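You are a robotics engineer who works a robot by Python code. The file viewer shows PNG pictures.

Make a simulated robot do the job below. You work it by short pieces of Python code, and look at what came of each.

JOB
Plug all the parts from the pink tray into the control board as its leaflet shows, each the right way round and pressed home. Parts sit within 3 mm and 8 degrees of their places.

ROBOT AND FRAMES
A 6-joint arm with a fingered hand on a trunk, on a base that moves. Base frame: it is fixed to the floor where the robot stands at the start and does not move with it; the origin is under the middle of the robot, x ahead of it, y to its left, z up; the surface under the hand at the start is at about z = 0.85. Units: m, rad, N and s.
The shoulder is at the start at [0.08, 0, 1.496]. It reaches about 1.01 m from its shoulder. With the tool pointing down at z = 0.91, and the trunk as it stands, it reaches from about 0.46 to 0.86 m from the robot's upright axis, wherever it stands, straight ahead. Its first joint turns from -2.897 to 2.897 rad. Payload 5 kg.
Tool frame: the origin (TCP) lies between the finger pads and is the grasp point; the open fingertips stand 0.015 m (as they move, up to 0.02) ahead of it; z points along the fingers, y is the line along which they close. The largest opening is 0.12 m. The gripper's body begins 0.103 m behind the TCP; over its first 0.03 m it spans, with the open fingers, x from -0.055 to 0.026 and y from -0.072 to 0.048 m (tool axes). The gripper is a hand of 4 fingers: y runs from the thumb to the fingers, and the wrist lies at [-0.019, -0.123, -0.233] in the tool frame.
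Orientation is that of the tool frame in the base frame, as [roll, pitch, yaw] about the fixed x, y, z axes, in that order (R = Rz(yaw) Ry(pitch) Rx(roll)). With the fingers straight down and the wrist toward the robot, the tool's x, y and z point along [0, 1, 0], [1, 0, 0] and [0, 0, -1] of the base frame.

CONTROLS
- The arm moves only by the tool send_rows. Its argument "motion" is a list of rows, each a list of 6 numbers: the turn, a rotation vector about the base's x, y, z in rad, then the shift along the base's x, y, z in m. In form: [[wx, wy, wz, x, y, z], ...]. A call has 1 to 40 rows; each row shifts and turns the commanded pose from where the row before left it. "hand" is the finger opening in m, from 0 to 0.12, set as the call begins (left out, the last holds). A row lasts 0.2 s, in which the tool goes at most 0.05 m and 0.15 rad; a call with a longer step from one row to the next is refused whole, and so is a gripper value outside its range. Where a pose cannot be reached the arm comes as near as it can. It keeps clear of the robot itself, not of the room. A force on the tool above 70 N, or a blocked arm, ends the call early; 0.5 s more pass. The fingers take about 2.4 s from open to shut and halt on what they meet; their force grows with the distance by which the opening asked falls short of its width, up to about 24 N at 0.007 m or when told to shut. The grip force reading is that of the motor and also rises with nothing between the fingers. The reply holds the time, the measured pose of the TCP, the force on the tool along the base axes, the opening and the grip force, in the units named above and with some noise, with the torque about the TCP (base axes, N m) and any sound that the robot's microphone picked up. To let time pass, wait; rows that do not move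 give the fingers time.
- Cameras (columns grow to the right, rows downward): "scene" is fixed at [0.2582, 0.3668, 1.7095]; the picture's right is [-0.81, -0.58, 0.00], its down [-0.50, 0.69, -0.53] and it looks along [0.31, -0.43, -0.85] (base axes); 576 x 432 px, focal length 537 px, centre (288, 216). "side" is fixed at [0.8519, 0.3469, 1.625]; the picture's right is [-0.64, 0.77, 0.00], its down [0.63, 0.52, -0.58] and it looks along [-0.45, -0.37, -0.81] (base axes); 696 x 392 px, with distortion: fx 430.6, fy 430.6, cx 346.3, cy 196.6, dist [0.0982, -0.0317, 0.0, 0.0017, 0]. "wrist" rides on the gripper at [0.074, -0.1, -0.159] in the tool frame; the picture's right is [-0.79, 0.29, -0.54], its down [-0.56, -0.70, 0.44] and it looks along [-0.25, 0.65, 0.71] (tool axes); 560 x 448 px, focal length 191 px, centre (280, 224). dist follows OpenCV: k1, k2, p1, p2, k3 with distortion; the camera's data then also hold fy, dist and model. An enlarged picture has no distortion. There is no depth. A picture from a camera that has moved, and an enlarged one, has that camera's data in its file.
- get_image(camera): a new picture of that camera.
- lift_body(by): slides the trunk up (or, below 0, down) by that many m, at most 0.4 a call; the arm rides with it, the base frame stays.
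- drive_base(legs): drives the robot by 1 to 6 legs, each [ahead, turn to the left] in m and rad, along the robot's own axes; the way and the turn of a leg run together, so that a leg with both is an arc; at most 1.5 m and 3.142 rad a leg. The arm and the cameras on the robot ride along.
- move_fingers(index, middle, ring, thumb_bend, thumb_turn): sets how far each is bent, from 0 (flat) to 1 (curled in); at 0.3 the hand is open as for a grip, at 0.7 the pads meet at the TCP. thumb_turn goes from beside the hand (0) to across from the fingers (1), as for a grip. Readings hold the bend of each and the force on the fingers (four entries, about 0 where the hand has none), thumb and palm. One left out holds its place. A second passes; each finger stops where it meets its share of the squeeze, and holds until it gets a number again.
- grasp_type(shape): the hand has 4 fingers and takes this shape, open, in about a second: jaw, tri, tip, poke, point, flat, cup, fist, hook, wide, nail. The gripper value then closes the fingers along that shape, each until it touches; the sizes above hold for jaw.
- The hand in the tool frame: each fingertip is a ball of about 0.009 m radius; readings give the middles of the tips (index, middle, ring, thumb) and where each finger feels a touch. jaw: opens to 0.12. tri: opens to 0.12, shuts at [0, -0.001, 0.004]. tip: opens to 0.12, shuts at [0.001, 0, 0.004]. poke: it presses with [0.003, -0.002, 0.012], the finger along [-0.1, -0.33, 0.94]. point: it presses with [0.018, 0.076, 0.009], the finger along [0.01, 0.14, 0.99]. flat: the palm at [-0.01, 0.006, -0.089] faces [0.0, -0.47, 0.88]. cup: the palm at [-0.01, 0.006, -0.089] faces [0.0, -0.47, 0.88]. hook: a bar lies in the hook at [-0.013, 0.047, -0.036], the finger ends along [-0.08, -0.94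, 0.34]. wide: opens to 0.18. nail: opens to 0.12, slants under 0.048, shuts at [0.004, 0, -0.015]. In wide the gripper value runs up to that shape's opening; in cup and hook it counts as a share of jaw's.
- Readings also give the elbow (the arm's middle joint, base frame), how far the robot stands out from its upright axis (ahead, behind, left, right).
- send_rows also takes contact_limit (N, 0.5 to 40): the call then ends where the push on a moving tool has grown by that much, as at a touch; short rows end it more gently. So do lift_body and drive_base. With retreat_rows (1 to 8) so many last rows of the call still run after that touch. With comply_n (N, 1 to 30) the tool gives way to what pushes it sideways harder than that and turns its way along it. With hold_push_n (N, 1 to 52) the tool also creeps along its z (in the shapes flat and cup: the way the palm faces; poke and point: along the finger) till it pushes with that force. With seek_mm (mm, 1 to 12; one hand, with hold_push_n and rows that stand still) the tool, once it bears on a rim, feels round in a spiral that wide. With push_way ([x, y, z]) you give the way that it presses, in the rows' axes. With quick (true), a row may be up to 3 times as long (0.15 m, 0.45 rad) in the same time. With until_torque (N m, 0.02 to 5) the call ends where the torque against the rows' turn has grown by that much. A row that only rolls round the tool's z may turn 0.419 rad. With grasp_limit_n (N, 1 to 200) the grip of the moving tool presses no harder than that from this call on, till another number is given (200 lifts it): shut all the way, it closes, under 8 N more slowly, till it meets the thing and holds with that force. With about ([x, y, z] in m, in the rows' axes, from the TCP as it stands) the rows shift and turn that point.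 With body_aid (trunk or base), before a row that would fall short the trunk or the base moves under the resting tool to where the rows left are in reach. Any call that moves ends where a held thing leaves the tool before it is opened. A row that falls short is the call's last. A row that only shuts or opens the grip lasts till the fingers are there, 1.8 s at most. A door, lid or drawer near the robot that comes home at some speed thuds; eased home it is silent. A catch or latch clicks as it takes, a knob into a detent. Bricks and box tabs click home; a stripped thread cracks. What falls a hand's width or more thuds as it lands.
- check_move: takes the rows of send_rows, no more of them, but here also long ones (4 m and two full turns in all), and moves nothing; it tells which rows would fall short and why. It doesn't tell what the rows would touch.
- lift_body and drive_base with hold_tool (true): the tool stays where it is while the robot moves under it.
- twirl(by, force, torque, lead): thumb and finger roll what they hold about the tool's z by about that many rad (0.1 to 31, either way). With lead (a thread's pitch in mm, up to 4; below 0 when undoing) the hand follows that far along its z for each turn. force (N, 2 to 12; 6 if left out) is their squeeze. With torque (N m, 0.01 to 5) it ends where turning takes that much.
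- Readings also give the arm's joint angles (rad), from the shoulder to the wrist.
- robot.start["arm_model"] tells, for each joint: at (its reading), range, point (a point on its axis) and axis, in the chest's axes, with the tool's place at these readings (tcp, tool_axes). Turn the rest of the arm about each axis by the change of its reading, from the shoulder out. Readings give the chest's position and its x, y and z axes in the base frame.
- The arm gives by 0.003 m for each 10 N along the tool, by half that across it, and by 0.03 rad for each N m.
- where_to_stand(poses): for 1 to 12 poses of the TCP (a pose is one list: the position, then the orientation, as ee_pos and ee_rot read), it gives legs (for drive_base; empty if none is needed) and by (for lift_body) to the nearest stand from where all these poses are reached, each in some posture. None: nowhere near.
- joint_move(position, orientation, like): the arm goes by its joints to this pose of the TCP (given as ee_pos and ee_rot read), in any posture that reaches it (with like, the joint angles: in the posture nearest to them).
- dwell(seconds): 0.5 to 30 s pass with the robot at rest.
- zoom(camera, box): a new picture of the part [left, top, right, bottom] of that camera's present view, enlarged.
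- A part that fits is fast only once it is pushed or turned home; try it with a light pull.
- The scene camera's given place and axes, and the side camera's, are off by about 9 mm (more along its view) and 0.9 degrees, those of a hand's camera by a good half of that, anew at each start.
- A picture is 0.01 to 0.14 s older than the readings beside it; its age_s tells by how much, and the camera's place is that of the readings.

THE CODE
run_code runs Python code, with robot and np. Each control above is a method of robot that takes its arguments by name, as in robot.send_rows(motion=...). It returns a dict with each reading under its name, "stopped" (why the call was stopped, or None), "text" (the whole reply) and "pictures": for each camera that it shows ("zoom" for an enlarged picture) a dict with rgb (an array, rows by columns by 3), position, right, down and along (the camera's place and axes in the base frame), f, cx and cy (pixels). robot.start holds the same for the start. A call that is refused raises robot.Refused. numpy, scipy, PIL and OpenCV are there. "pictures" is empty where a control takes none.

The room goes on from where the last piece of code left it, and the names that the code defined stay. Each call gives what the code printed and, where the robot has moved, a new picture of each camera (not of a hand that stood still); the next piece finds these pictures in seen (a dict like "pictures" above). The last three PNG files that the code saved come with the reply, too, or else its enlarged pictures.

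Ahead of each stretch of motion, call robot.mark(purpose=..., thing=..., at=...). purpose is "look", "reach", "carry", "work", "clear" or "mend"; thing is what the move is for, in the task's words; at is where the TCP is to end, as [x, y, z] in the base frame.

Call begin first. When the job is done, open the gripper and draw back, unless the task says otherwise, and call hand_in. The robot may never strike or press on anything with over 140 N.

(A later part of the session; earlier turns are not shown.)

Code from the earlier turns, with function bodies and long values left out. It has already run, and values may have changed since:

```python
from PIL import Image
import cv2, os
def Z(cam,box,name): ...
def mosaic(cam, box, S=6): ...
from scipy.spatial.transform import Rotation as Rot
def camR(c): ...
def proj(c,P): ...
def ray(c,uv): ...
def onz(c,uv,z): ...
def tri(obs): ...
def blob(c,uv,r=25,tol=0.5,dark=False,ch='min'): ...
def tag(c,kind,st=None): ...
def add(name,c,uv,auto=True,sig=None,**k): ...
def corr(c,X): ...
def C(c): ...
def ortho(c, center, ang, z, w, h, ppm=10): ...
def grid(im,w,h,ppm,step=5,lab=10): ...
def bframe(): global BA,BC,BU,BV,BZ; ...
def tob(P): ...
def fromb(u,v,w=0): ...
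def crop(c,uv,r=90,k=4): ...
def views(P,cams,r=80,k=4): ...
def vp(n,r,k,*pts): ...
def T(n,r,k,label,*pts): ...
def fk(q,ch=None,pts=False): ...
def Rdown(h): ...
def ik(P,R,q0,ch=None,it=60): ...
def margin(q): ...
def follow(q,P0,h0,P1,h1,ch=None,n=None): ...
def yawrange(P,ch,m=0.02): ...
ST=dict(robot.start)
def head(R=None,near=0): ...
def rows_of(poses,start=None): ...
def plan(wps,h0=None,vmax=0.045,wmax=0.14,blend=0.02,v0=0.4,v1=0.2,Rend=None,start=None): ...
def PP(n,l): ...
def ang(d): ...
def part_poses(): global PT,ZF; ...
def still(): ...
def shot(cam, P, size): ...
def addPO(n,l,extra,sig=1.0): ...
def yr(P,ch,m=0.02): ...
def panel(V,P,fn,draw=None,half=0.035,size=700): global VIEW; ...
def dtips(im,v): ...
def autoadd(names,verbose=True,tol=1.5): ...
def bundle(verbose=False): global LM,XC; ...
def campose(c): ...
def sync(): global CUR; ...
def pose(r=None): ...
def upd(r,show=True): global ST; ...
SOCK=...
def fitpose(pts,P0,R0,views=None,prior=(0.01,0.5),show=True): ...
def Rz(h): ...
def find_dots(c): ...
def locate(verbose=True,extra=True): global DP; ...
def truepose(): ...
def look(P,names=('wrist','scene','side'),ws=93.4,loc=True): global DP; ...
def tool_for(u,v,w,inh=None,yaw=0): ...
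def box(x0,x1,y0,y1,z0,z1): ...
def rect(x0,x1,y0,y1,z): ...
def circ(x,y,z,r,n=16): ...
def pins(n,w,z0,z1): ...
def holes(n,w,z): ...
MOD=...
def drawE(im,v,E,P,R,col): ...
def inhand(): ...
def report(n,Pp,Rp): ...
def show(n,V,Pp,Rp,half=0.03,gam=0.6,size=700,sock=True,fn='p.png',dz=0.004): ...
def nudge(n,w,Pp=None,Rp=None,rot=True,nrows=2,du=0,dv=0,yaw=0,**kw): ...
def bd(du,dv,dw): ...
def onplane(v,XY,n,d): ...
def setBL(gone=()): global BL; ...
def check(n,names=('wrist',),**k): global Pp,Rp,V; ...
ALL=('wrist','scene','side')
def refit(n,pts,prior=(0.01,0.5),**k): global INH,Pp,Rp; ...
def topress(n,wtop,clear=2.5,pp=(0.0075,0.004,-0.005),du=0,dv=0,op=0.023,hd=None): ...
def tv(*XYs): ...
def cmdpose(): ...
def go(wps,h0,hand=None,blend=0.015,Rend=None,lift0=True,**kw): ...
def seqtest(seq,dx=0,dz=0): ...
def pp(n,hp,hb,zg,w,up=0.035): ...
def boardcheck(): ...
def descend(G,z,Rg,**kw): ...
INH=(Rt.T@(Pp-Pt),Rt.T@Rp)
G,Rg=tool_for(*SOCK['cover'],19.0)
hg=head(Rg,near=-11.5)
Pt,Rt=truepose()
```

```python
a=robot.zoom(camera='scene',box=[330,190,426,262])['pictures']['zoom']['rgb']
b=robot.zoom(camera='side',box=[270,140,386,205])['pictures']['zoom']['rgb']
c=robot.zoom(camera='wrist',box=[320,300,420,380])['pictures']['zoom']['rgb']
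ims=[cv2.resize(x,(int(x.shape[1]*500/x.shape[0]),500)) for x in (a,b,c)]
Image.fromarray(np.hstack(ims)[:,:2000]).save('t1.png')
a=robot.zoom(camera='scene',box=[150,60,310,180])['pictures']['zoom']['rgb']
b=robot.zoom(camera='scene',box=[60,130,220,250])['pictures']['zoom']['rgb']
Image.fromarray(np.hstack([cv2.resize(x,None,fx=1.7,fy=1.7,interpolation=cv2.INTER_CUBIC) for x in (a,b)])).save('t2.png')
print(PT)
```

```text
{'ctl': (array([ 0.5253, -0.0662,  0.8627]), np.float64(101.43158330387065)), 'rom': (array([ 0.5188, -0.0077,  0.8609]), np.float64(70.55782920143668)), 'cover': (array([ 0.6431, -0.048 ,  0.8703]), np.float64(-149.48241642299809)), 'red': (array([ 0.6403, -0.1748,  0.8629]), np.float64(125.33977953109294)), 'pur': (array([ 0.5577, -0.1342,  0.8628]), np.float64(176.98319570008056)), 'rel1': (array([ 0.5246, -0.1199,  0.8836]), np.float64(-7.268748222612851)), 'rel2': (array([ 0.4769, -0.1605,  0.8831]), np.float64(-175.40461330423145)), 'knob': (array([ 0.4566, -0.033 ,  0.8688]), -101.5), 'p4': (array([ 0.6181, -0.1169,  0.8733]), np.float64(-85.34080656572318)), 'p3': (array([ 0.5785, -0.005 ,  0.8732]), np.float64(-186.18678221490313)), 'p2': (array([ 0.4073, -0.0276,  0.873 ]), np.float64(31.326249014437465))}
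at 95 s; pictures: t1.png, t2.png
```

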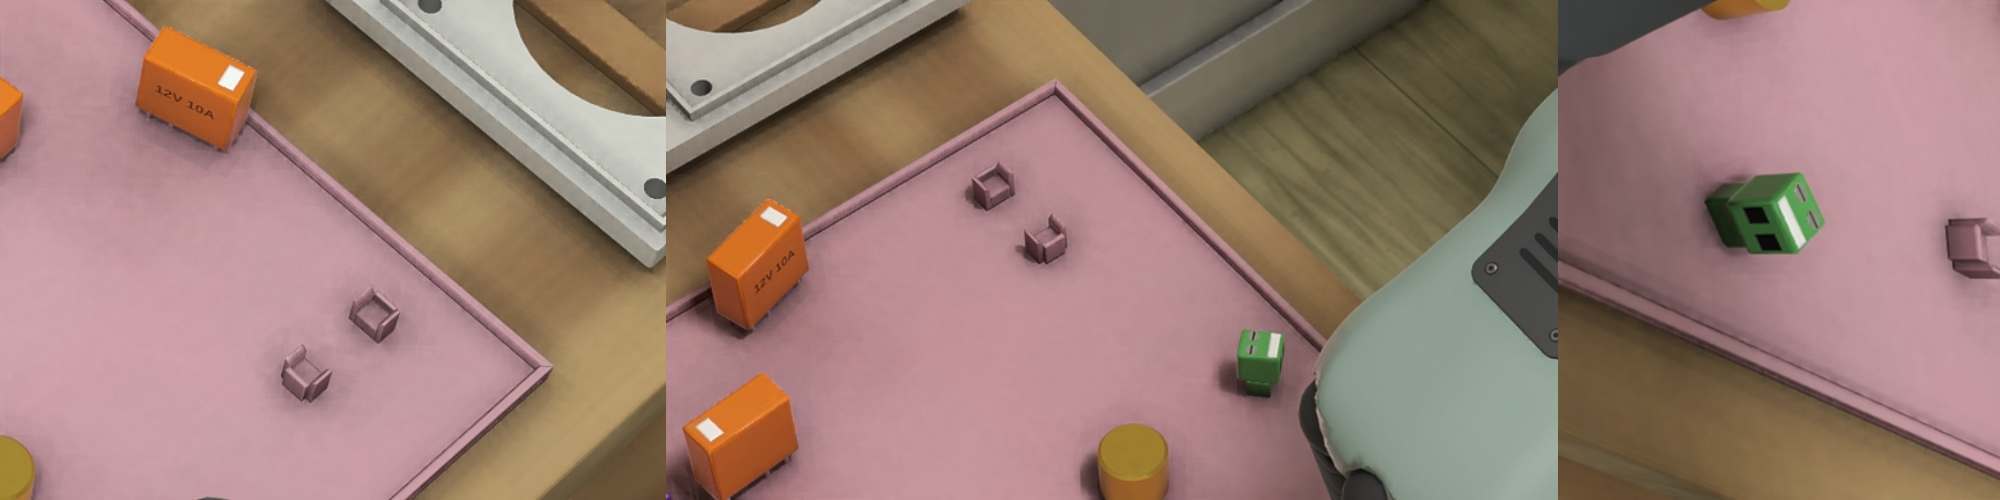

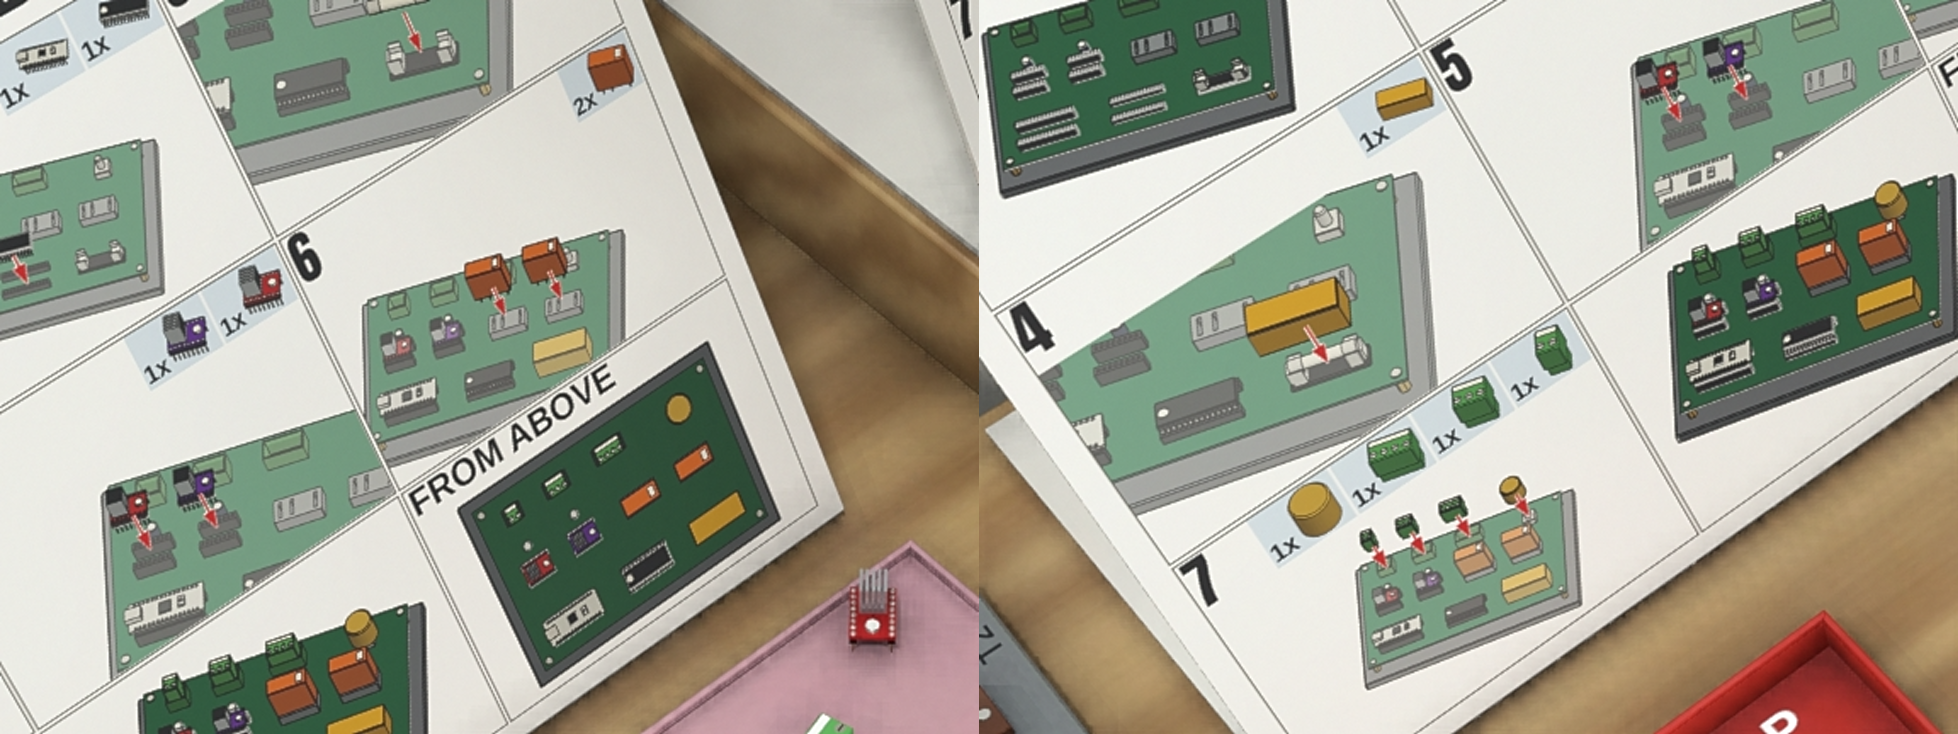

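```python
def drv(): 
    E=box(-10.15,10.15,-7.65,7.65,8.0,9.6)+box(-9,0,-4.5,4.5,11,21.3)
    for y in (-6.35,6.35):
        for i in range(8): x=(i-3.5)*2.54;E.append(((x,y,0),(x,y,5.5)))
    return E
MOD['red']=drv();MOD['pur']=drv()
outs=[]
for n in ('red','pur'):
    g,h=PT[n];Pp=np.r_[g[:2],ZF];Rp=Rz(h)
    V=look(Pp+[0,0,0.01],('scene','side'),loc=False)
    show(n,V,Pp,Rp,half=0.02,size=500,sock=False,dz=0.01,fn='p.png');outs.append(np.array(Image.open('p.png')))
Image.fromarray(np.hstack(outs)).save('p.png')
```

```text
at 95 s; pictures: p.png
```

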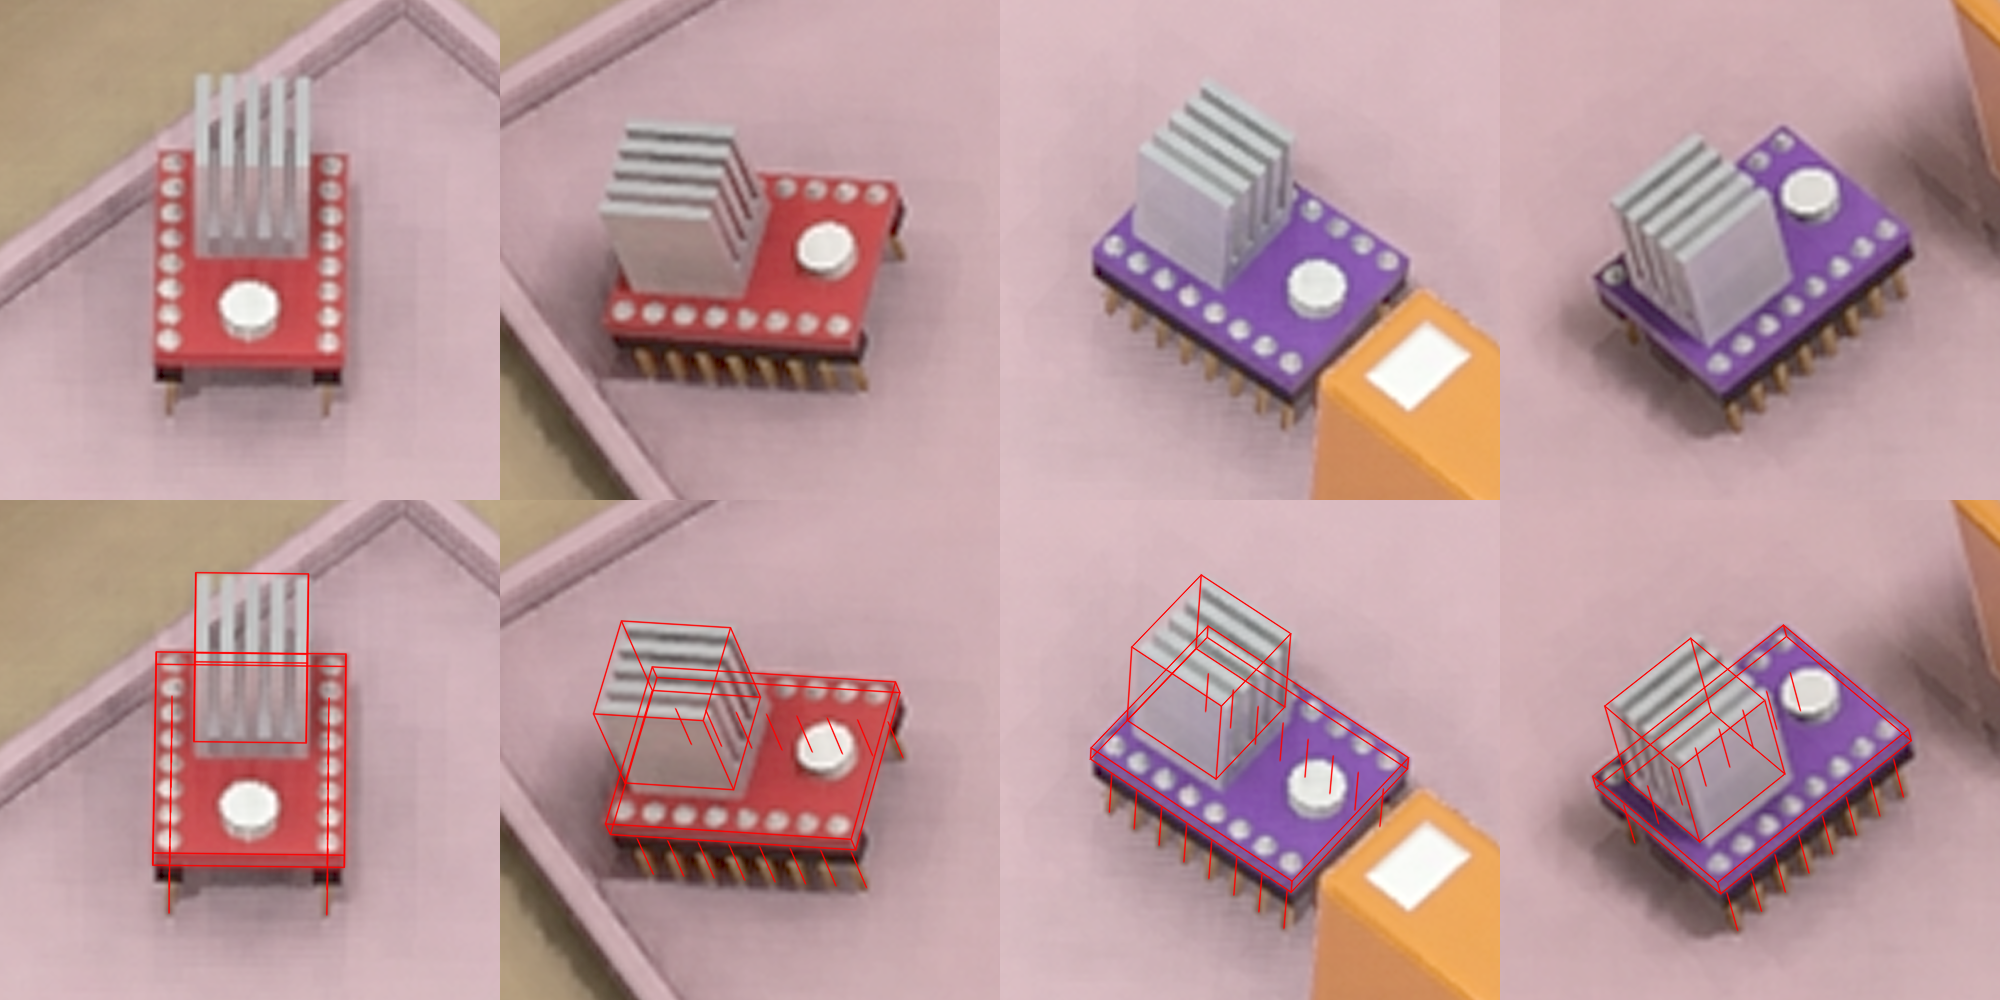

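```python
def drv(): 
    E=box(-10.15,10.15,-7.65,7.65,8.0,9.6)+box(-8.5,0.5,-4.5,4.5,9.6,21.2)
    for y in (-6.35,6.35):
        for i in range(8): x=(i-3.5)*2.54;E.append(((x,y,0),(x,y,5.5)))
    return E
MOD['red']=drv();MOD['pur']=drv()
g,h=PT['red'];g0=np.r_[g[:2],ZF]
hg=h-90-3.0;Rg=Rdown(hg)
G=g0+Rz(h)@np.array([-0.0035,0,0])-Rg@np.array([0.0009,-0.0012,0]);G[2]=0.8752
print(G,hg)
Pt,Rt=truepose()
wps=[(Pt+[0,0,0.05],-15),(G+[0,0,0.078],hg)]
print(robot.check_move(motion=rows_of(plan(wps,h0=-15,blend=0.025)))['text'].split('\n')[0])
robot.mark(purpose='clear',thing='fuse cover',at=(Pt+[0,0,0.05]).tolist())
upd(robot.send_rows(motion=[bd(0,0,2.0)],hand=0.022))
print(ST['fingertips'])
```

```text
[ 0.6438 -0.1777  0.8752] 32.339779531092944
every row is in reach
t 95.6 P [0.4539 0.1025 0.8857] ee-P [0.2 1.7 3.2] head -15.13 tilt [-0.03  0.18] F [-0.9, 0.2, 2.2] M [0.01, -0.02, -0.05] open 0.0147 grip 0.0 ff [1.6, 0.1, 0.0, 0.1, 1.2, 0.0] stopped None ['touch: [[0.003, 0.0108, 0.0099], -, -, [0.0003, -0.0106, 0.0032]]']
[[0.0019, 0.0138, 0.0048], [-0.0113, -0.0032, -0.069], [-0.0332, -0.005, -0.0759], [-0.0005, -0.0201, 0.0041]]
at 96 s; pictures: scene, wrist, side
```

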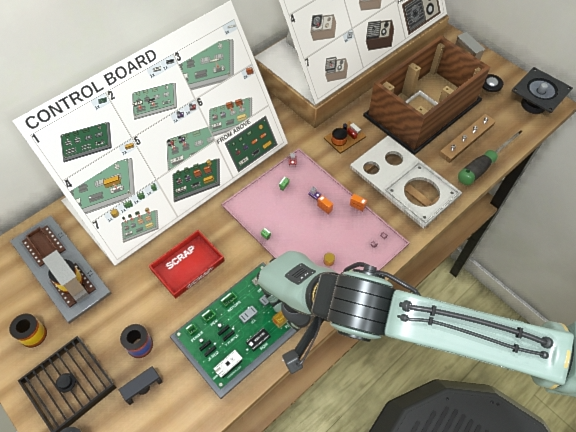

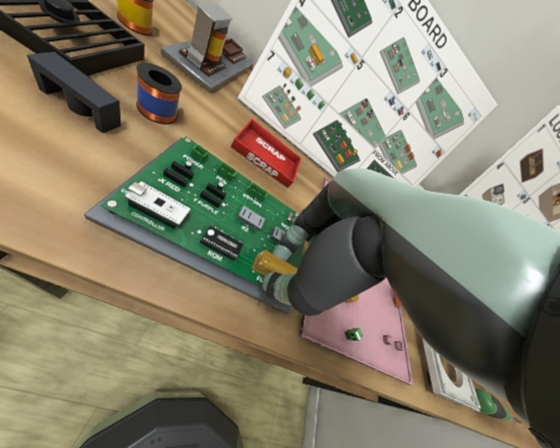

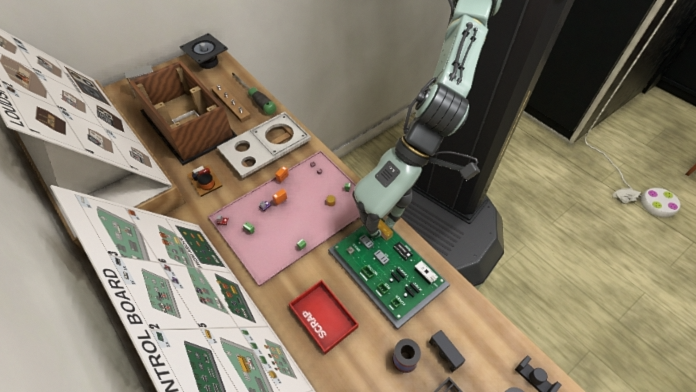

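```python
DP=np.zeros(6)
r=robot.get_image(camera='side');print([l for l in r['text'].split('\n') if l.startswith(('opening','touch','finger f'))])
robot.mark(purpose='reach',thing='red driver',at=G.tolist())
Pt=np.array(ST['ee_pos'])
go([(Pt+[0,0,0.05],-15),(G+[0,0,0.078],hg)],-15,blend=0.025,hand=0.023)
upd(robot.lift_body(by=-0.05))
print(ST['chest position'],ST['fingertips'])
locate()
Pt,Rt=truepose();print(Pt-G)
Pp=g0;Rp=Rz(h)
V=look(g0+[0,0,0.012],ALL);show('red',V,Pp,Rp,half=0.035,size=660,sock=False,dz=0.02)
```

```text
[]
12 rows every row is in reach
t 98.7 P [ 0.6427 -0.1781  0.9546] ee-P [0.1 2.  1. ] head 32.52 tilt [0.07 0.09] F [-0.8, 0.5, 0.2] M [-0.01, -0.01, 0.0] open 0.022 grip 0.0 ff [0.1, 0.1, 0.1, 0.0, 0.1, 0.0] stopped None []
t 99.9 P [ 0.643  -0.1778  0.9049] ee-P [-1.1  1.   2. ] head 32.51 tilt [ 0.12 -0.1 ] F [-0.9, 0.5, -0.5] M [0.0, 0.02, 0.03] open 0.022 grip 0.1 ff [0.1, 0.1, 0.0, 0.0, 0.1, 0.1] stopped None []
[-0.0518, -0.0004, 1.5098] [[0.0021, 0.0209, 0.0052], [-0.0123, -0.0039, -0.0563], [-0.0332, -0.0093, -0.0655], [0.0002, -0.022, 0.0034]]
locate n 5 median px 0.21 bad 0 dpose [-0.  -0.9 -1.4  0.3 -1.1  1.1]
[-0.0005 -0.0012  0.0308]
locate n 5 median px 0.21 bad 0 dpose [-0.  -0.9 -1.4  0.3 -1.1  1.2]
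at 100 s; pictures: scene, wrist, side, p.png
```

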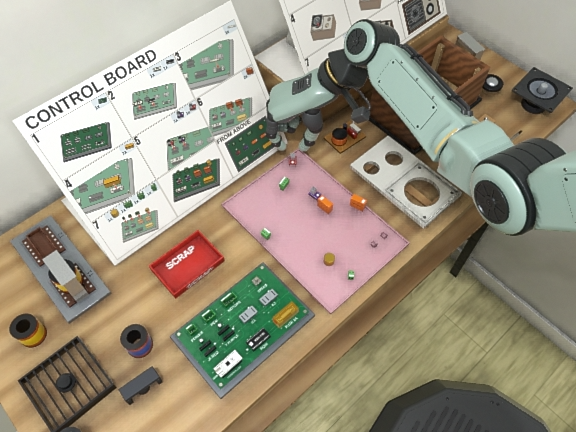

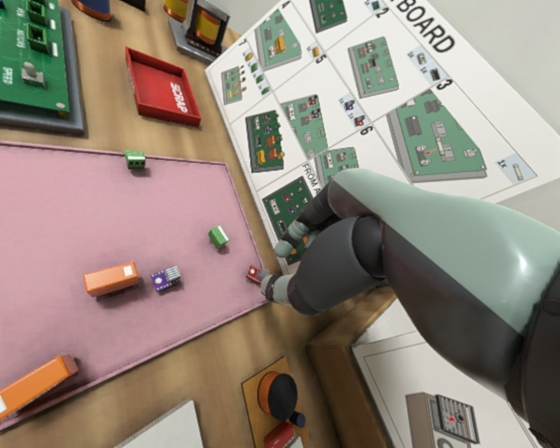

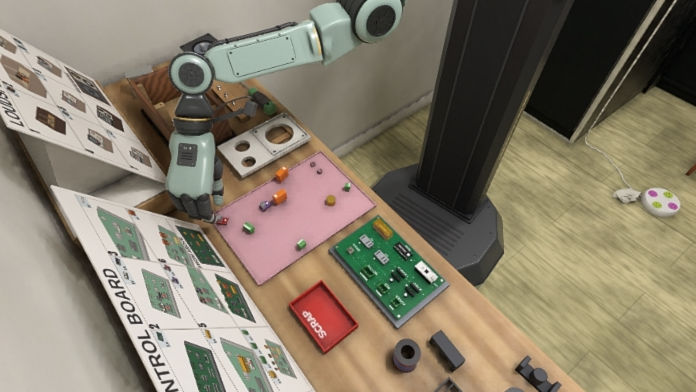

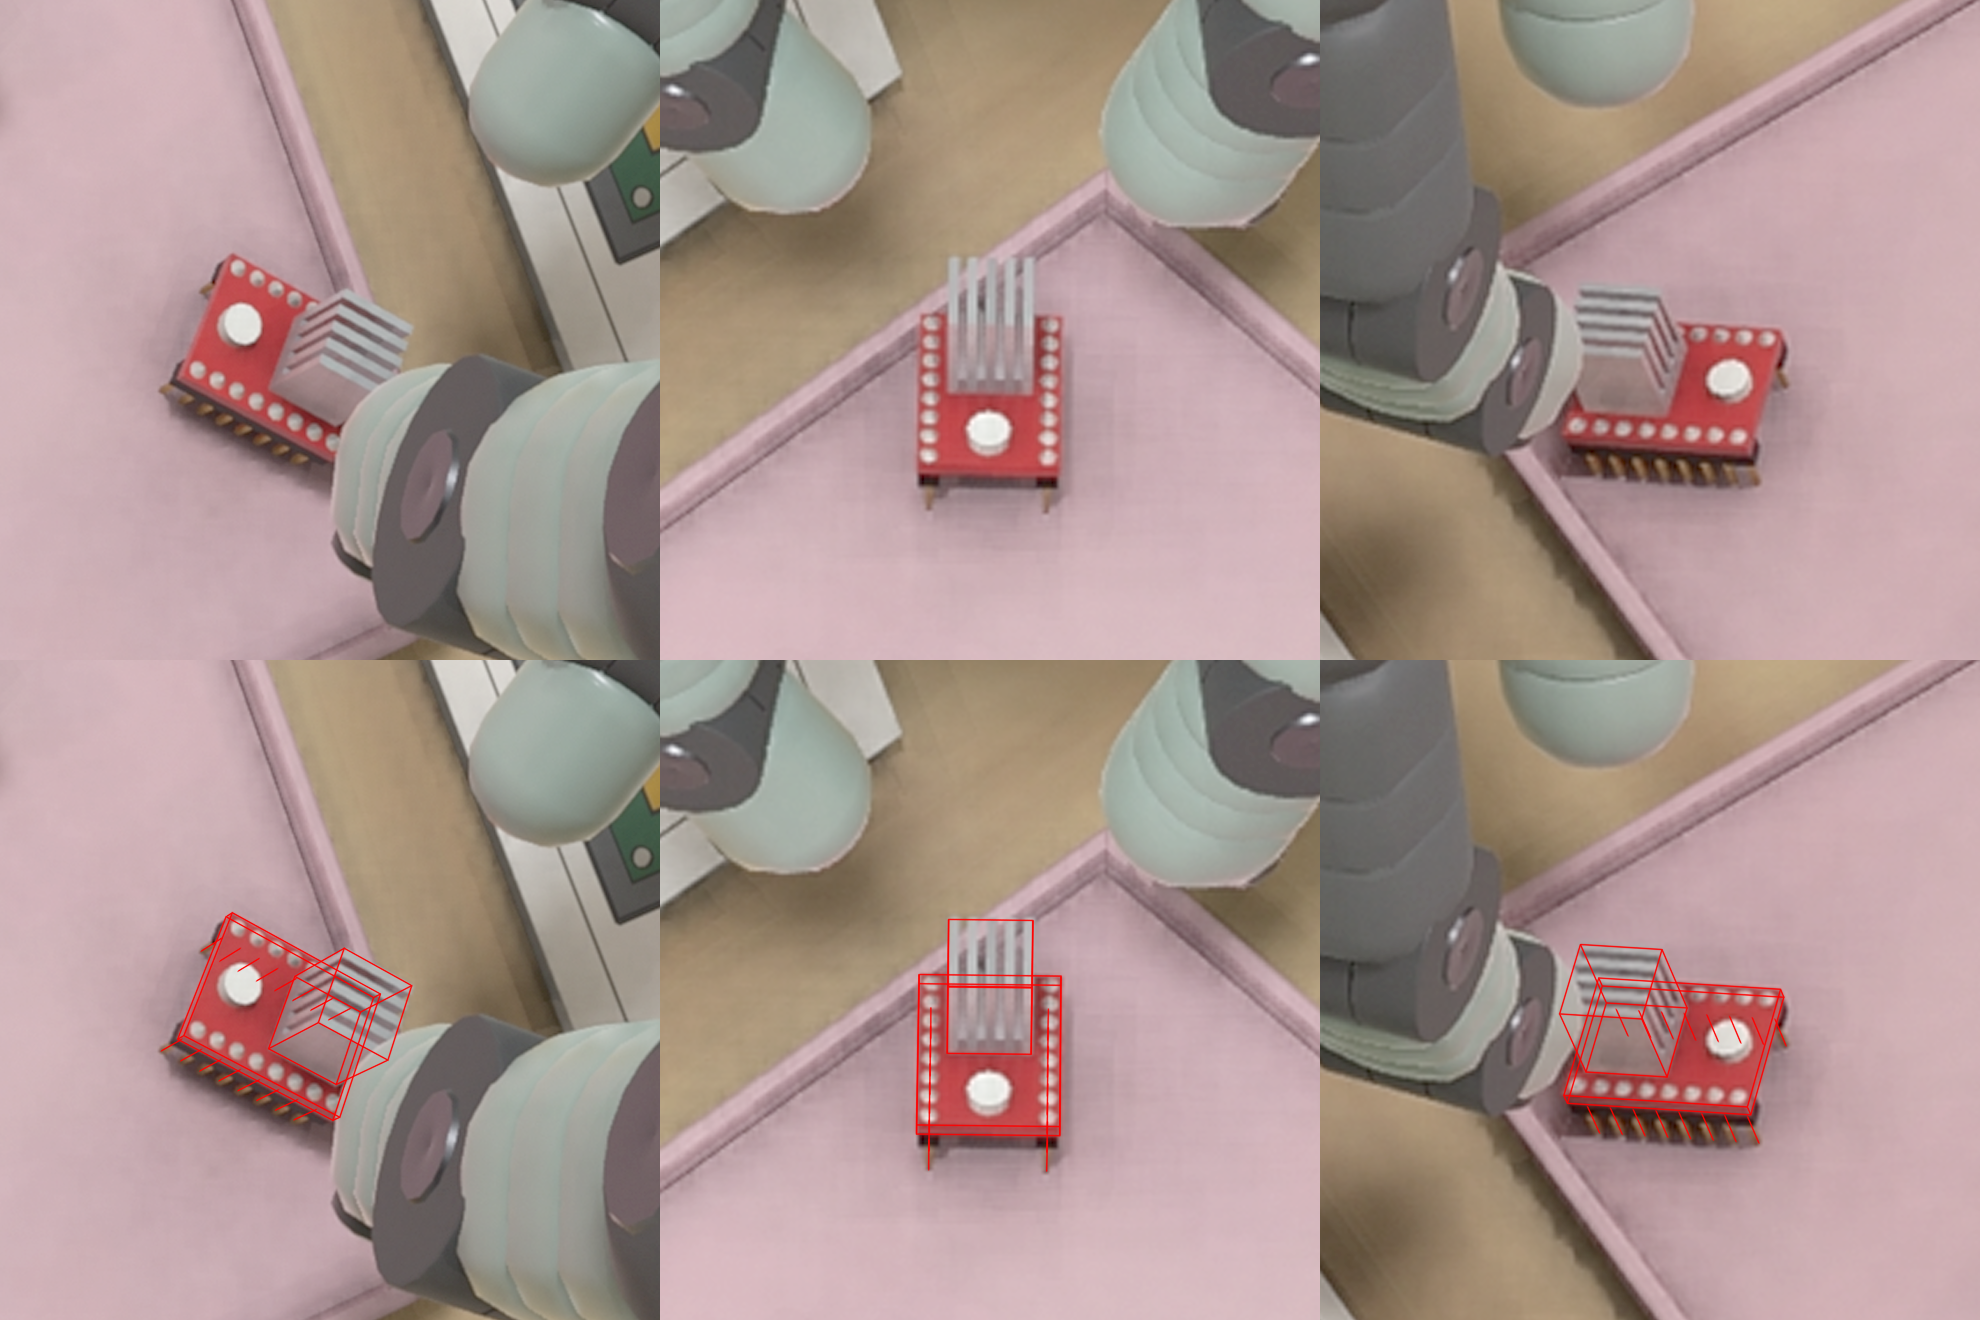

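```python
G=g0+Rz(h)@np.array([-0.0035,0,0])-Rg@np.array([0.0009,-0.0007,0]);G[2]=0.8752
descend(G,G[2],Rg,hand=0.016,contact_limit=4)
V=look(g0+[0,0,0.012],ALL);Pt,Rt=truepose();print((Rg.T@(Pt-G)*1000).round(2),ST['fingertips'])
show('red',V,Pp,Rp,half=0.025,size=660,sock=False,dz=0.014)
```

```text
t 101.7 P [ 0.6423 -0.1787  0.8733] ee-P [0.1 1.7 1.2] head 32.35 tilt [ 0.18 -0.01] F [0.5, 0.1, -0.8] M [0.0, 0.01, 0.01] open 0.0165 grip 0.1 ff [0.1, 0.1, 0.1, 0.0, 0.1, 0.0] stopped None []
locate n 4 median px 0.30 bad 0 dpose [-1.7 -0.3  1.8  0.4  0.4  0.5]
[ 0.1  -0.69  1.4 ] [[0.0024, 0.0171, 0.0047], [-0.0123, -0.0041, -0.055], [-0.0333, -0.0074, -0.065], [-0.0001, -0.019, 0.0041]]
at 102 s; pictures: scene, wrist, side, p.png
```

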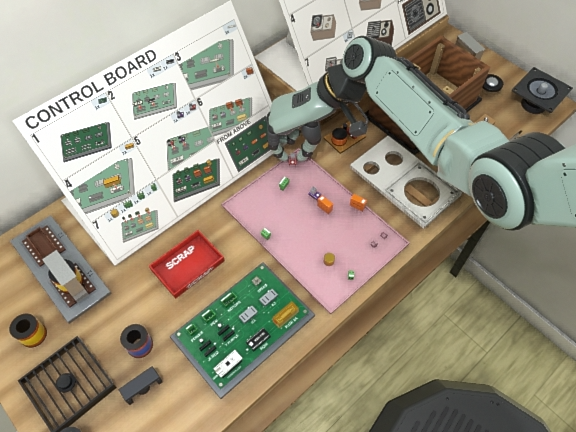

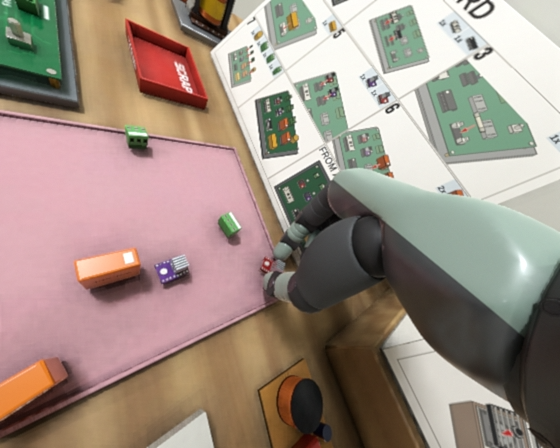

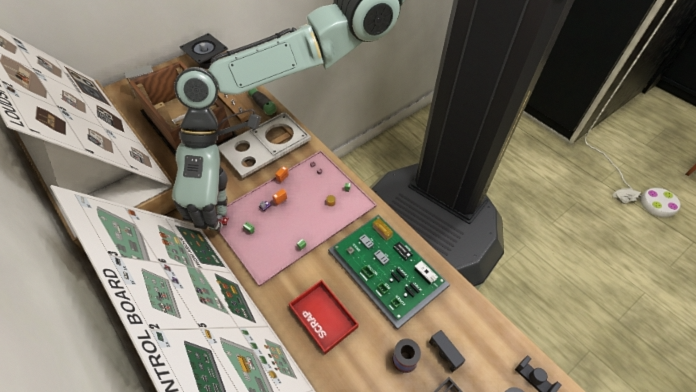

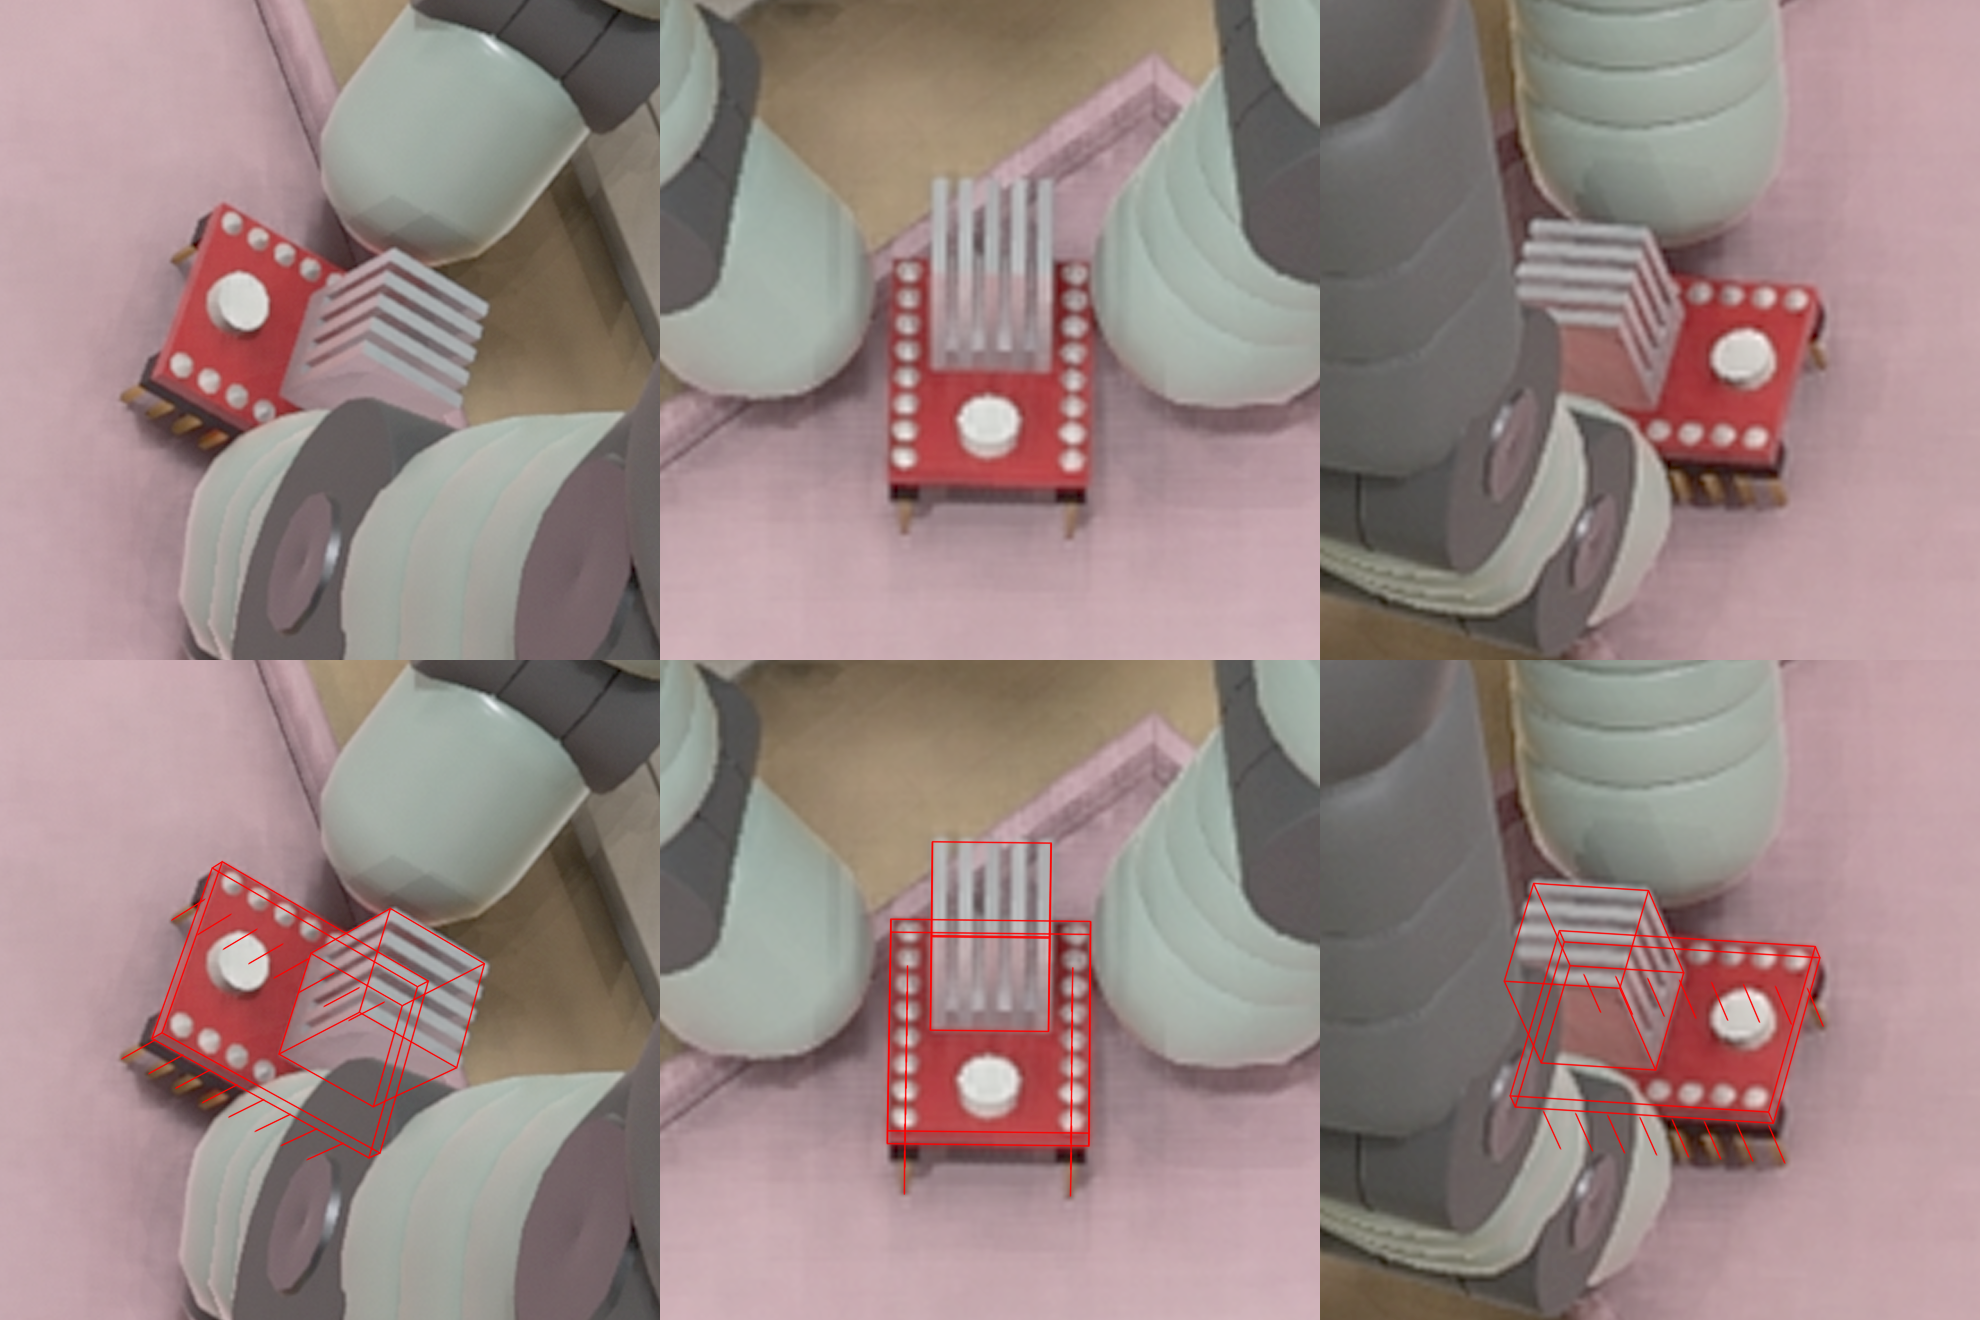

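```python
upd(robot.send_rows(motion=[[0,0,0,0,0,0.001],[0]*6,[0]*6,[0]*6],hand=0.0,grasp_limit_n=10))
print(ST['fingertips'])
locate();Pt,Rt=truepose();INH=(Rt.T@(g0-Pt),Rt.T@Rz(h));print(INH[0]*1000)
check('red',ALL,half=0.025,sock=False,dz=0.012)
```

```text
t 103.0 P [ 0.6428 -0.1776  0.875 ] ee-P [-0.5 -0.1  0. ] head 32.41 tilt [0.14 0.05] F [0.1, 0.1, 0.0] M [0.02, -0.01, -0.01] open 0.0051 grip 9.6 ff [8.3, 0.1, 0.1, 0.0, 8.1, 0.0] stopped None ['mean force: [-0.25, -0.01, 0.52]', 'touch: [[0.0023, 0.0042, 0.005], -, -, [0.0012, -0.0043, 0.0044]]']
[[0.0019, 0.0112, 0.0047], [-0.0121, -0.0046, -0.0598], [-0.0329, -0.0081, -0.0703], [0.0, -0.0104, 0.0036]]
locate n 4 median px 0.16 bad 1 dpose [-1.9  2.5  0.7  0.3 -1.2 -0.2]
[ 4.9899 -0.2214 21.6309]
locate n 4 median px 0.16 bad 1 dpose [-1.9  2.5  0.7  0.3 -1.2 -0.2]
red du,dv,w (mm) [365.2  196.13 -18.12] roll,pitch,yaw [  -0.     0.  -133.1]
at 103 s; pictures: scene, wrist, side, p.png
```

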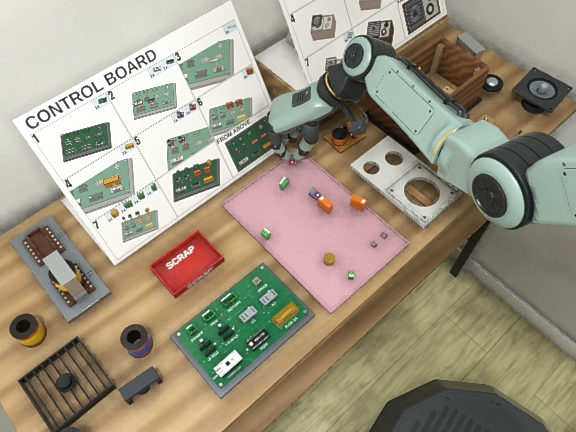

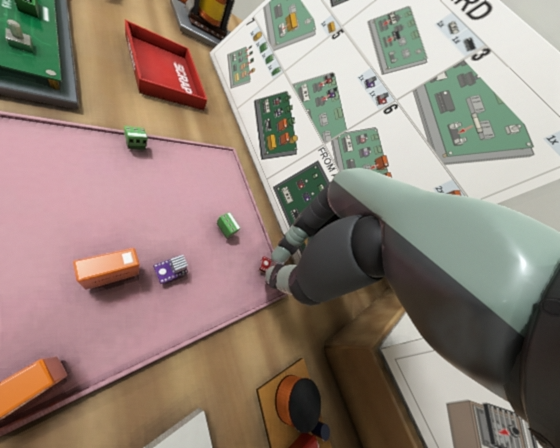

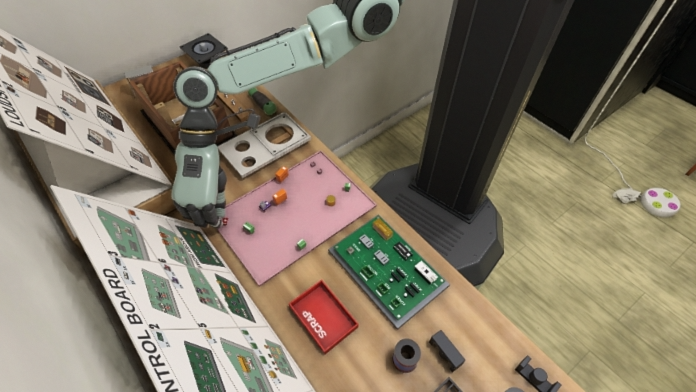

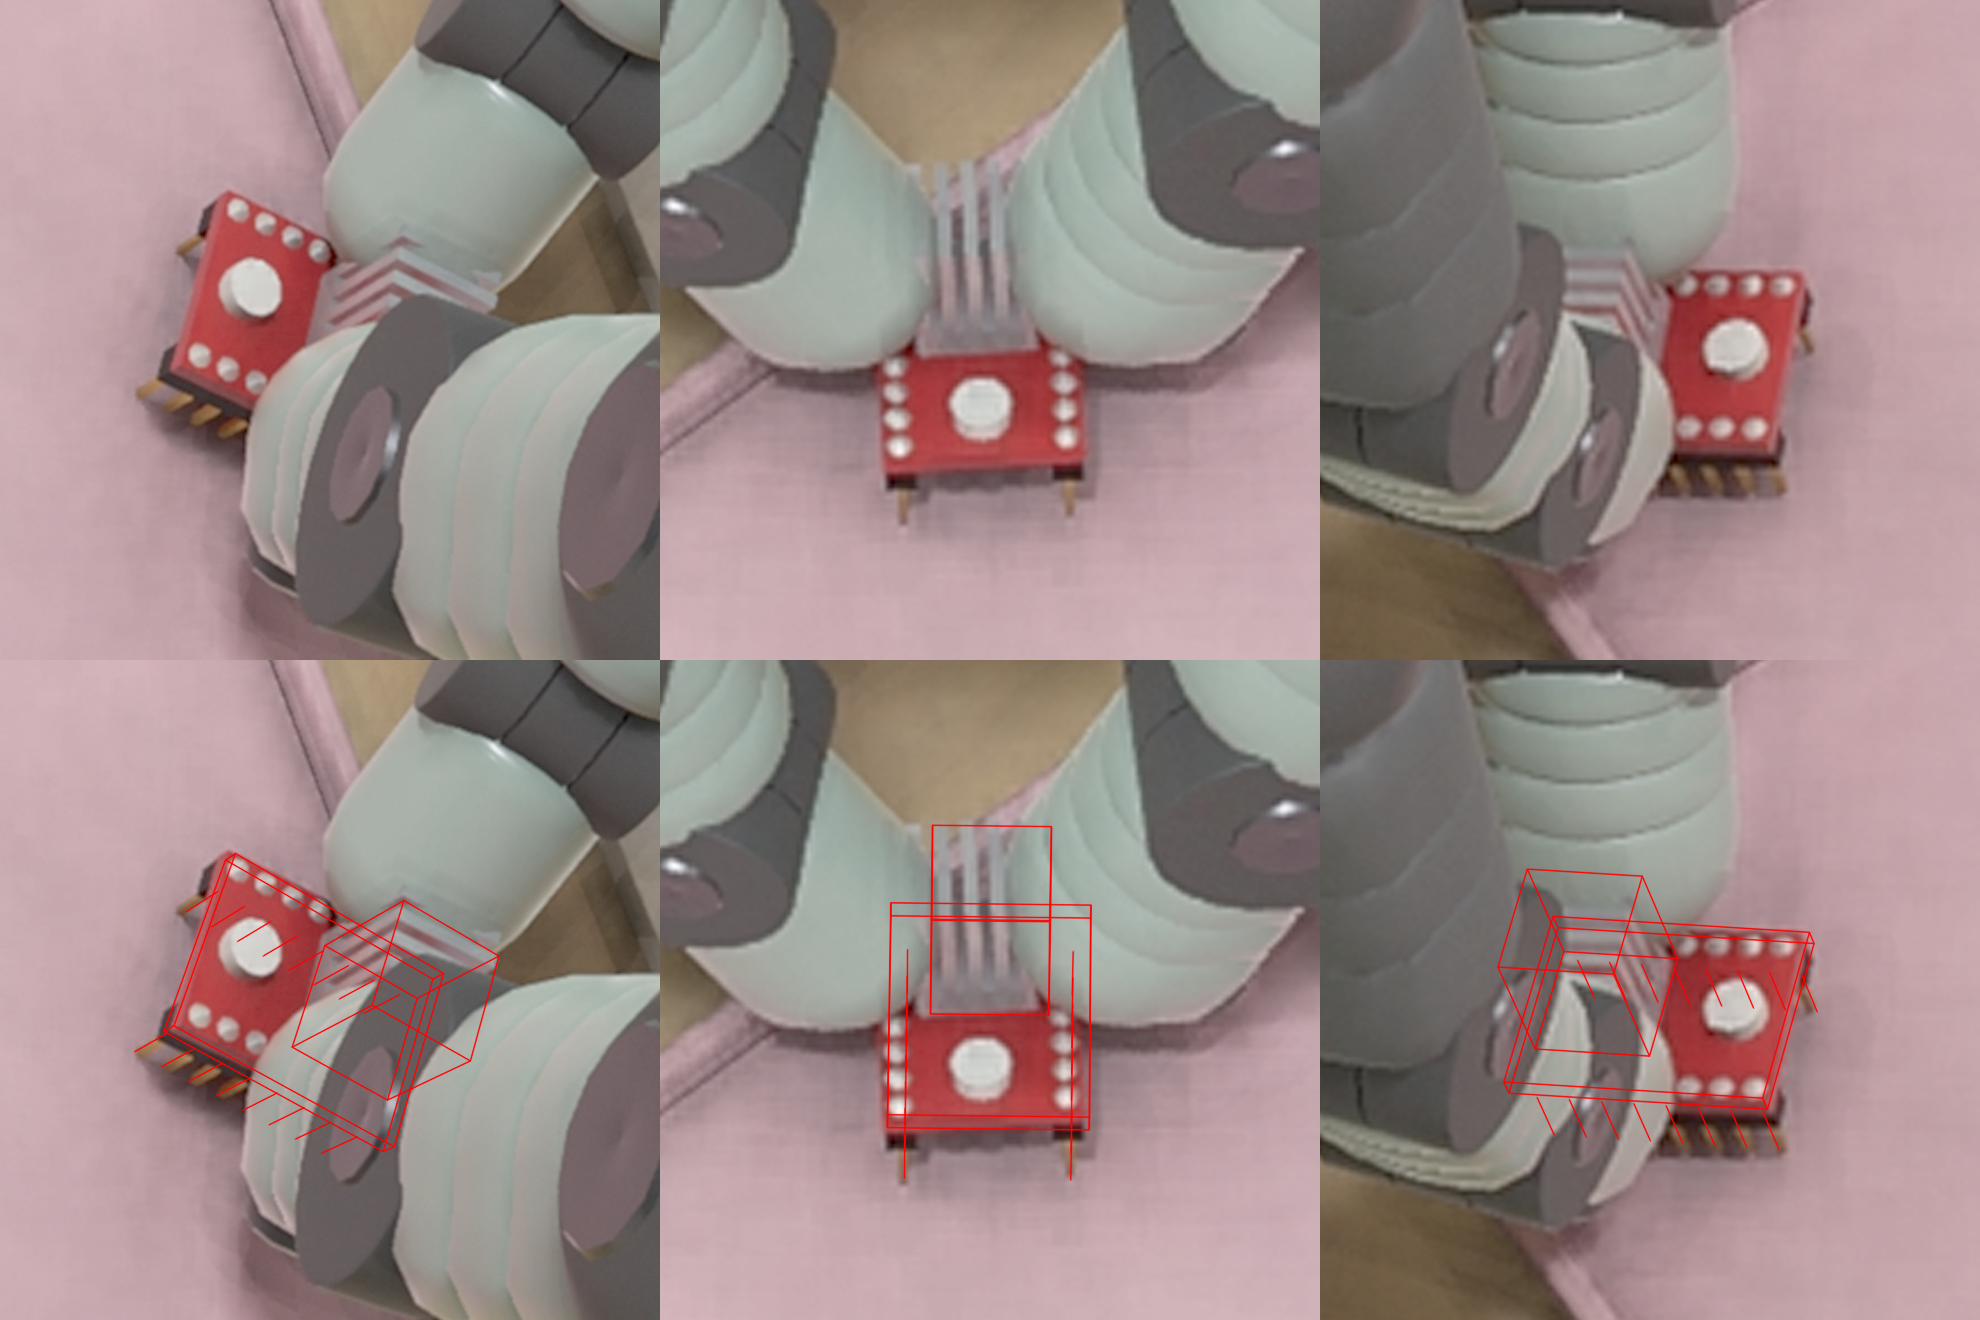

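```python
zd=9.9
pts=[((8.89,-6.35,0),(903,522)),((8.89,6.35,0),(1071,515)),((8.89,-6.35,zd),(899,447)),((6.35,-6.35,zd),(897,419)),((3.81,-6.35,zd),(894,393)),((8.89,6.35,zd),(1066,437)),((6.35,6.35,zd),(1064,410)),((3.81,6.35,zd),(1063,384)),((-8.5,-4.5,21.2),(906,165)),
((8.89,-6.35,zd),(238,208)),((6.35,-6.35,zd),(265,223)),((3.81,-6.35,zd),(292,237)),((1.27,-6.35,zd),(318,250)),((8.89,6.35,zd),(199,355)),((6.35,6.35,zd),(227,369)),((3.81,6.35,zd),(255,383)),((8.89,-6.35,0),(179,251)),((8.89,6.35,0),(139,394)),((6.35,6.35,0),(167,409)),((3.81,6.35,0),(194,422)),((1.27,6.35,0),(221,435)),((0.5,-4.5,21.2),(403,238)),
((8.89,6.35,zd),(1780,285)),((6.35,6.35,zd),(1748,285)),((3.81,6.35,zd),(1716,285)),((8.89,-6.35,zd),(1754,428)),((6.35,-6.35,zd),(1720,427)),((3.81,-6.35,zd),(1687,427)),((8.89,6.35,0),(1809,349)),((8.89,-6.35,0),(1782,492)),((6.35,-6.35,0),(1751,492)),((3.81,-6.35,0),(1718,492))]
refit('red',pts,half=0.025,sock=False,dz=0.012)
print(Rot.from_matrix(INH[1]).as_euler('xyz',degrees=True))
G,Rg=tool_for(*SOCK['red'],14.0);hg=head(Rg,near=168);print(G,hg,np.degrees(Rg[:2,2]))
```

```text
fit P [ 0.6407 -0.1745  0.8529] rpy [  1.9  -0.2 128.7] res [1, 3, -1, 1, 1, -1, 2, 0, 3, 0, 2, 0, 2, 0, 1, -1, 4, 6, 3, 3, 3, 1, 3, 1, 4, 2, 3, 1, 3, 1, 3, 0, 1, 1, 0, 0, 0, -1, 0, -1, 1, -2, 0, -10, 2, 2, 1, 2, 1, 1, 0, 0, 1, 1, 1, 0, 3, 4, 2, 1, 1, 0, 1, 0]
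red du,dv,w (mm) [364.85 196.54 -18.41] roll,pitch,yaw [   1.9   -0.2 -129.8]
INH [ 4.9538  0.3106 21.9199]
[-178.136     0.2784   -6.215 ]
[0.5238 0.2267 0.9072] 162.21476649261209 [-1.77    0.6464]
at 103 s; pictures: p.png
```

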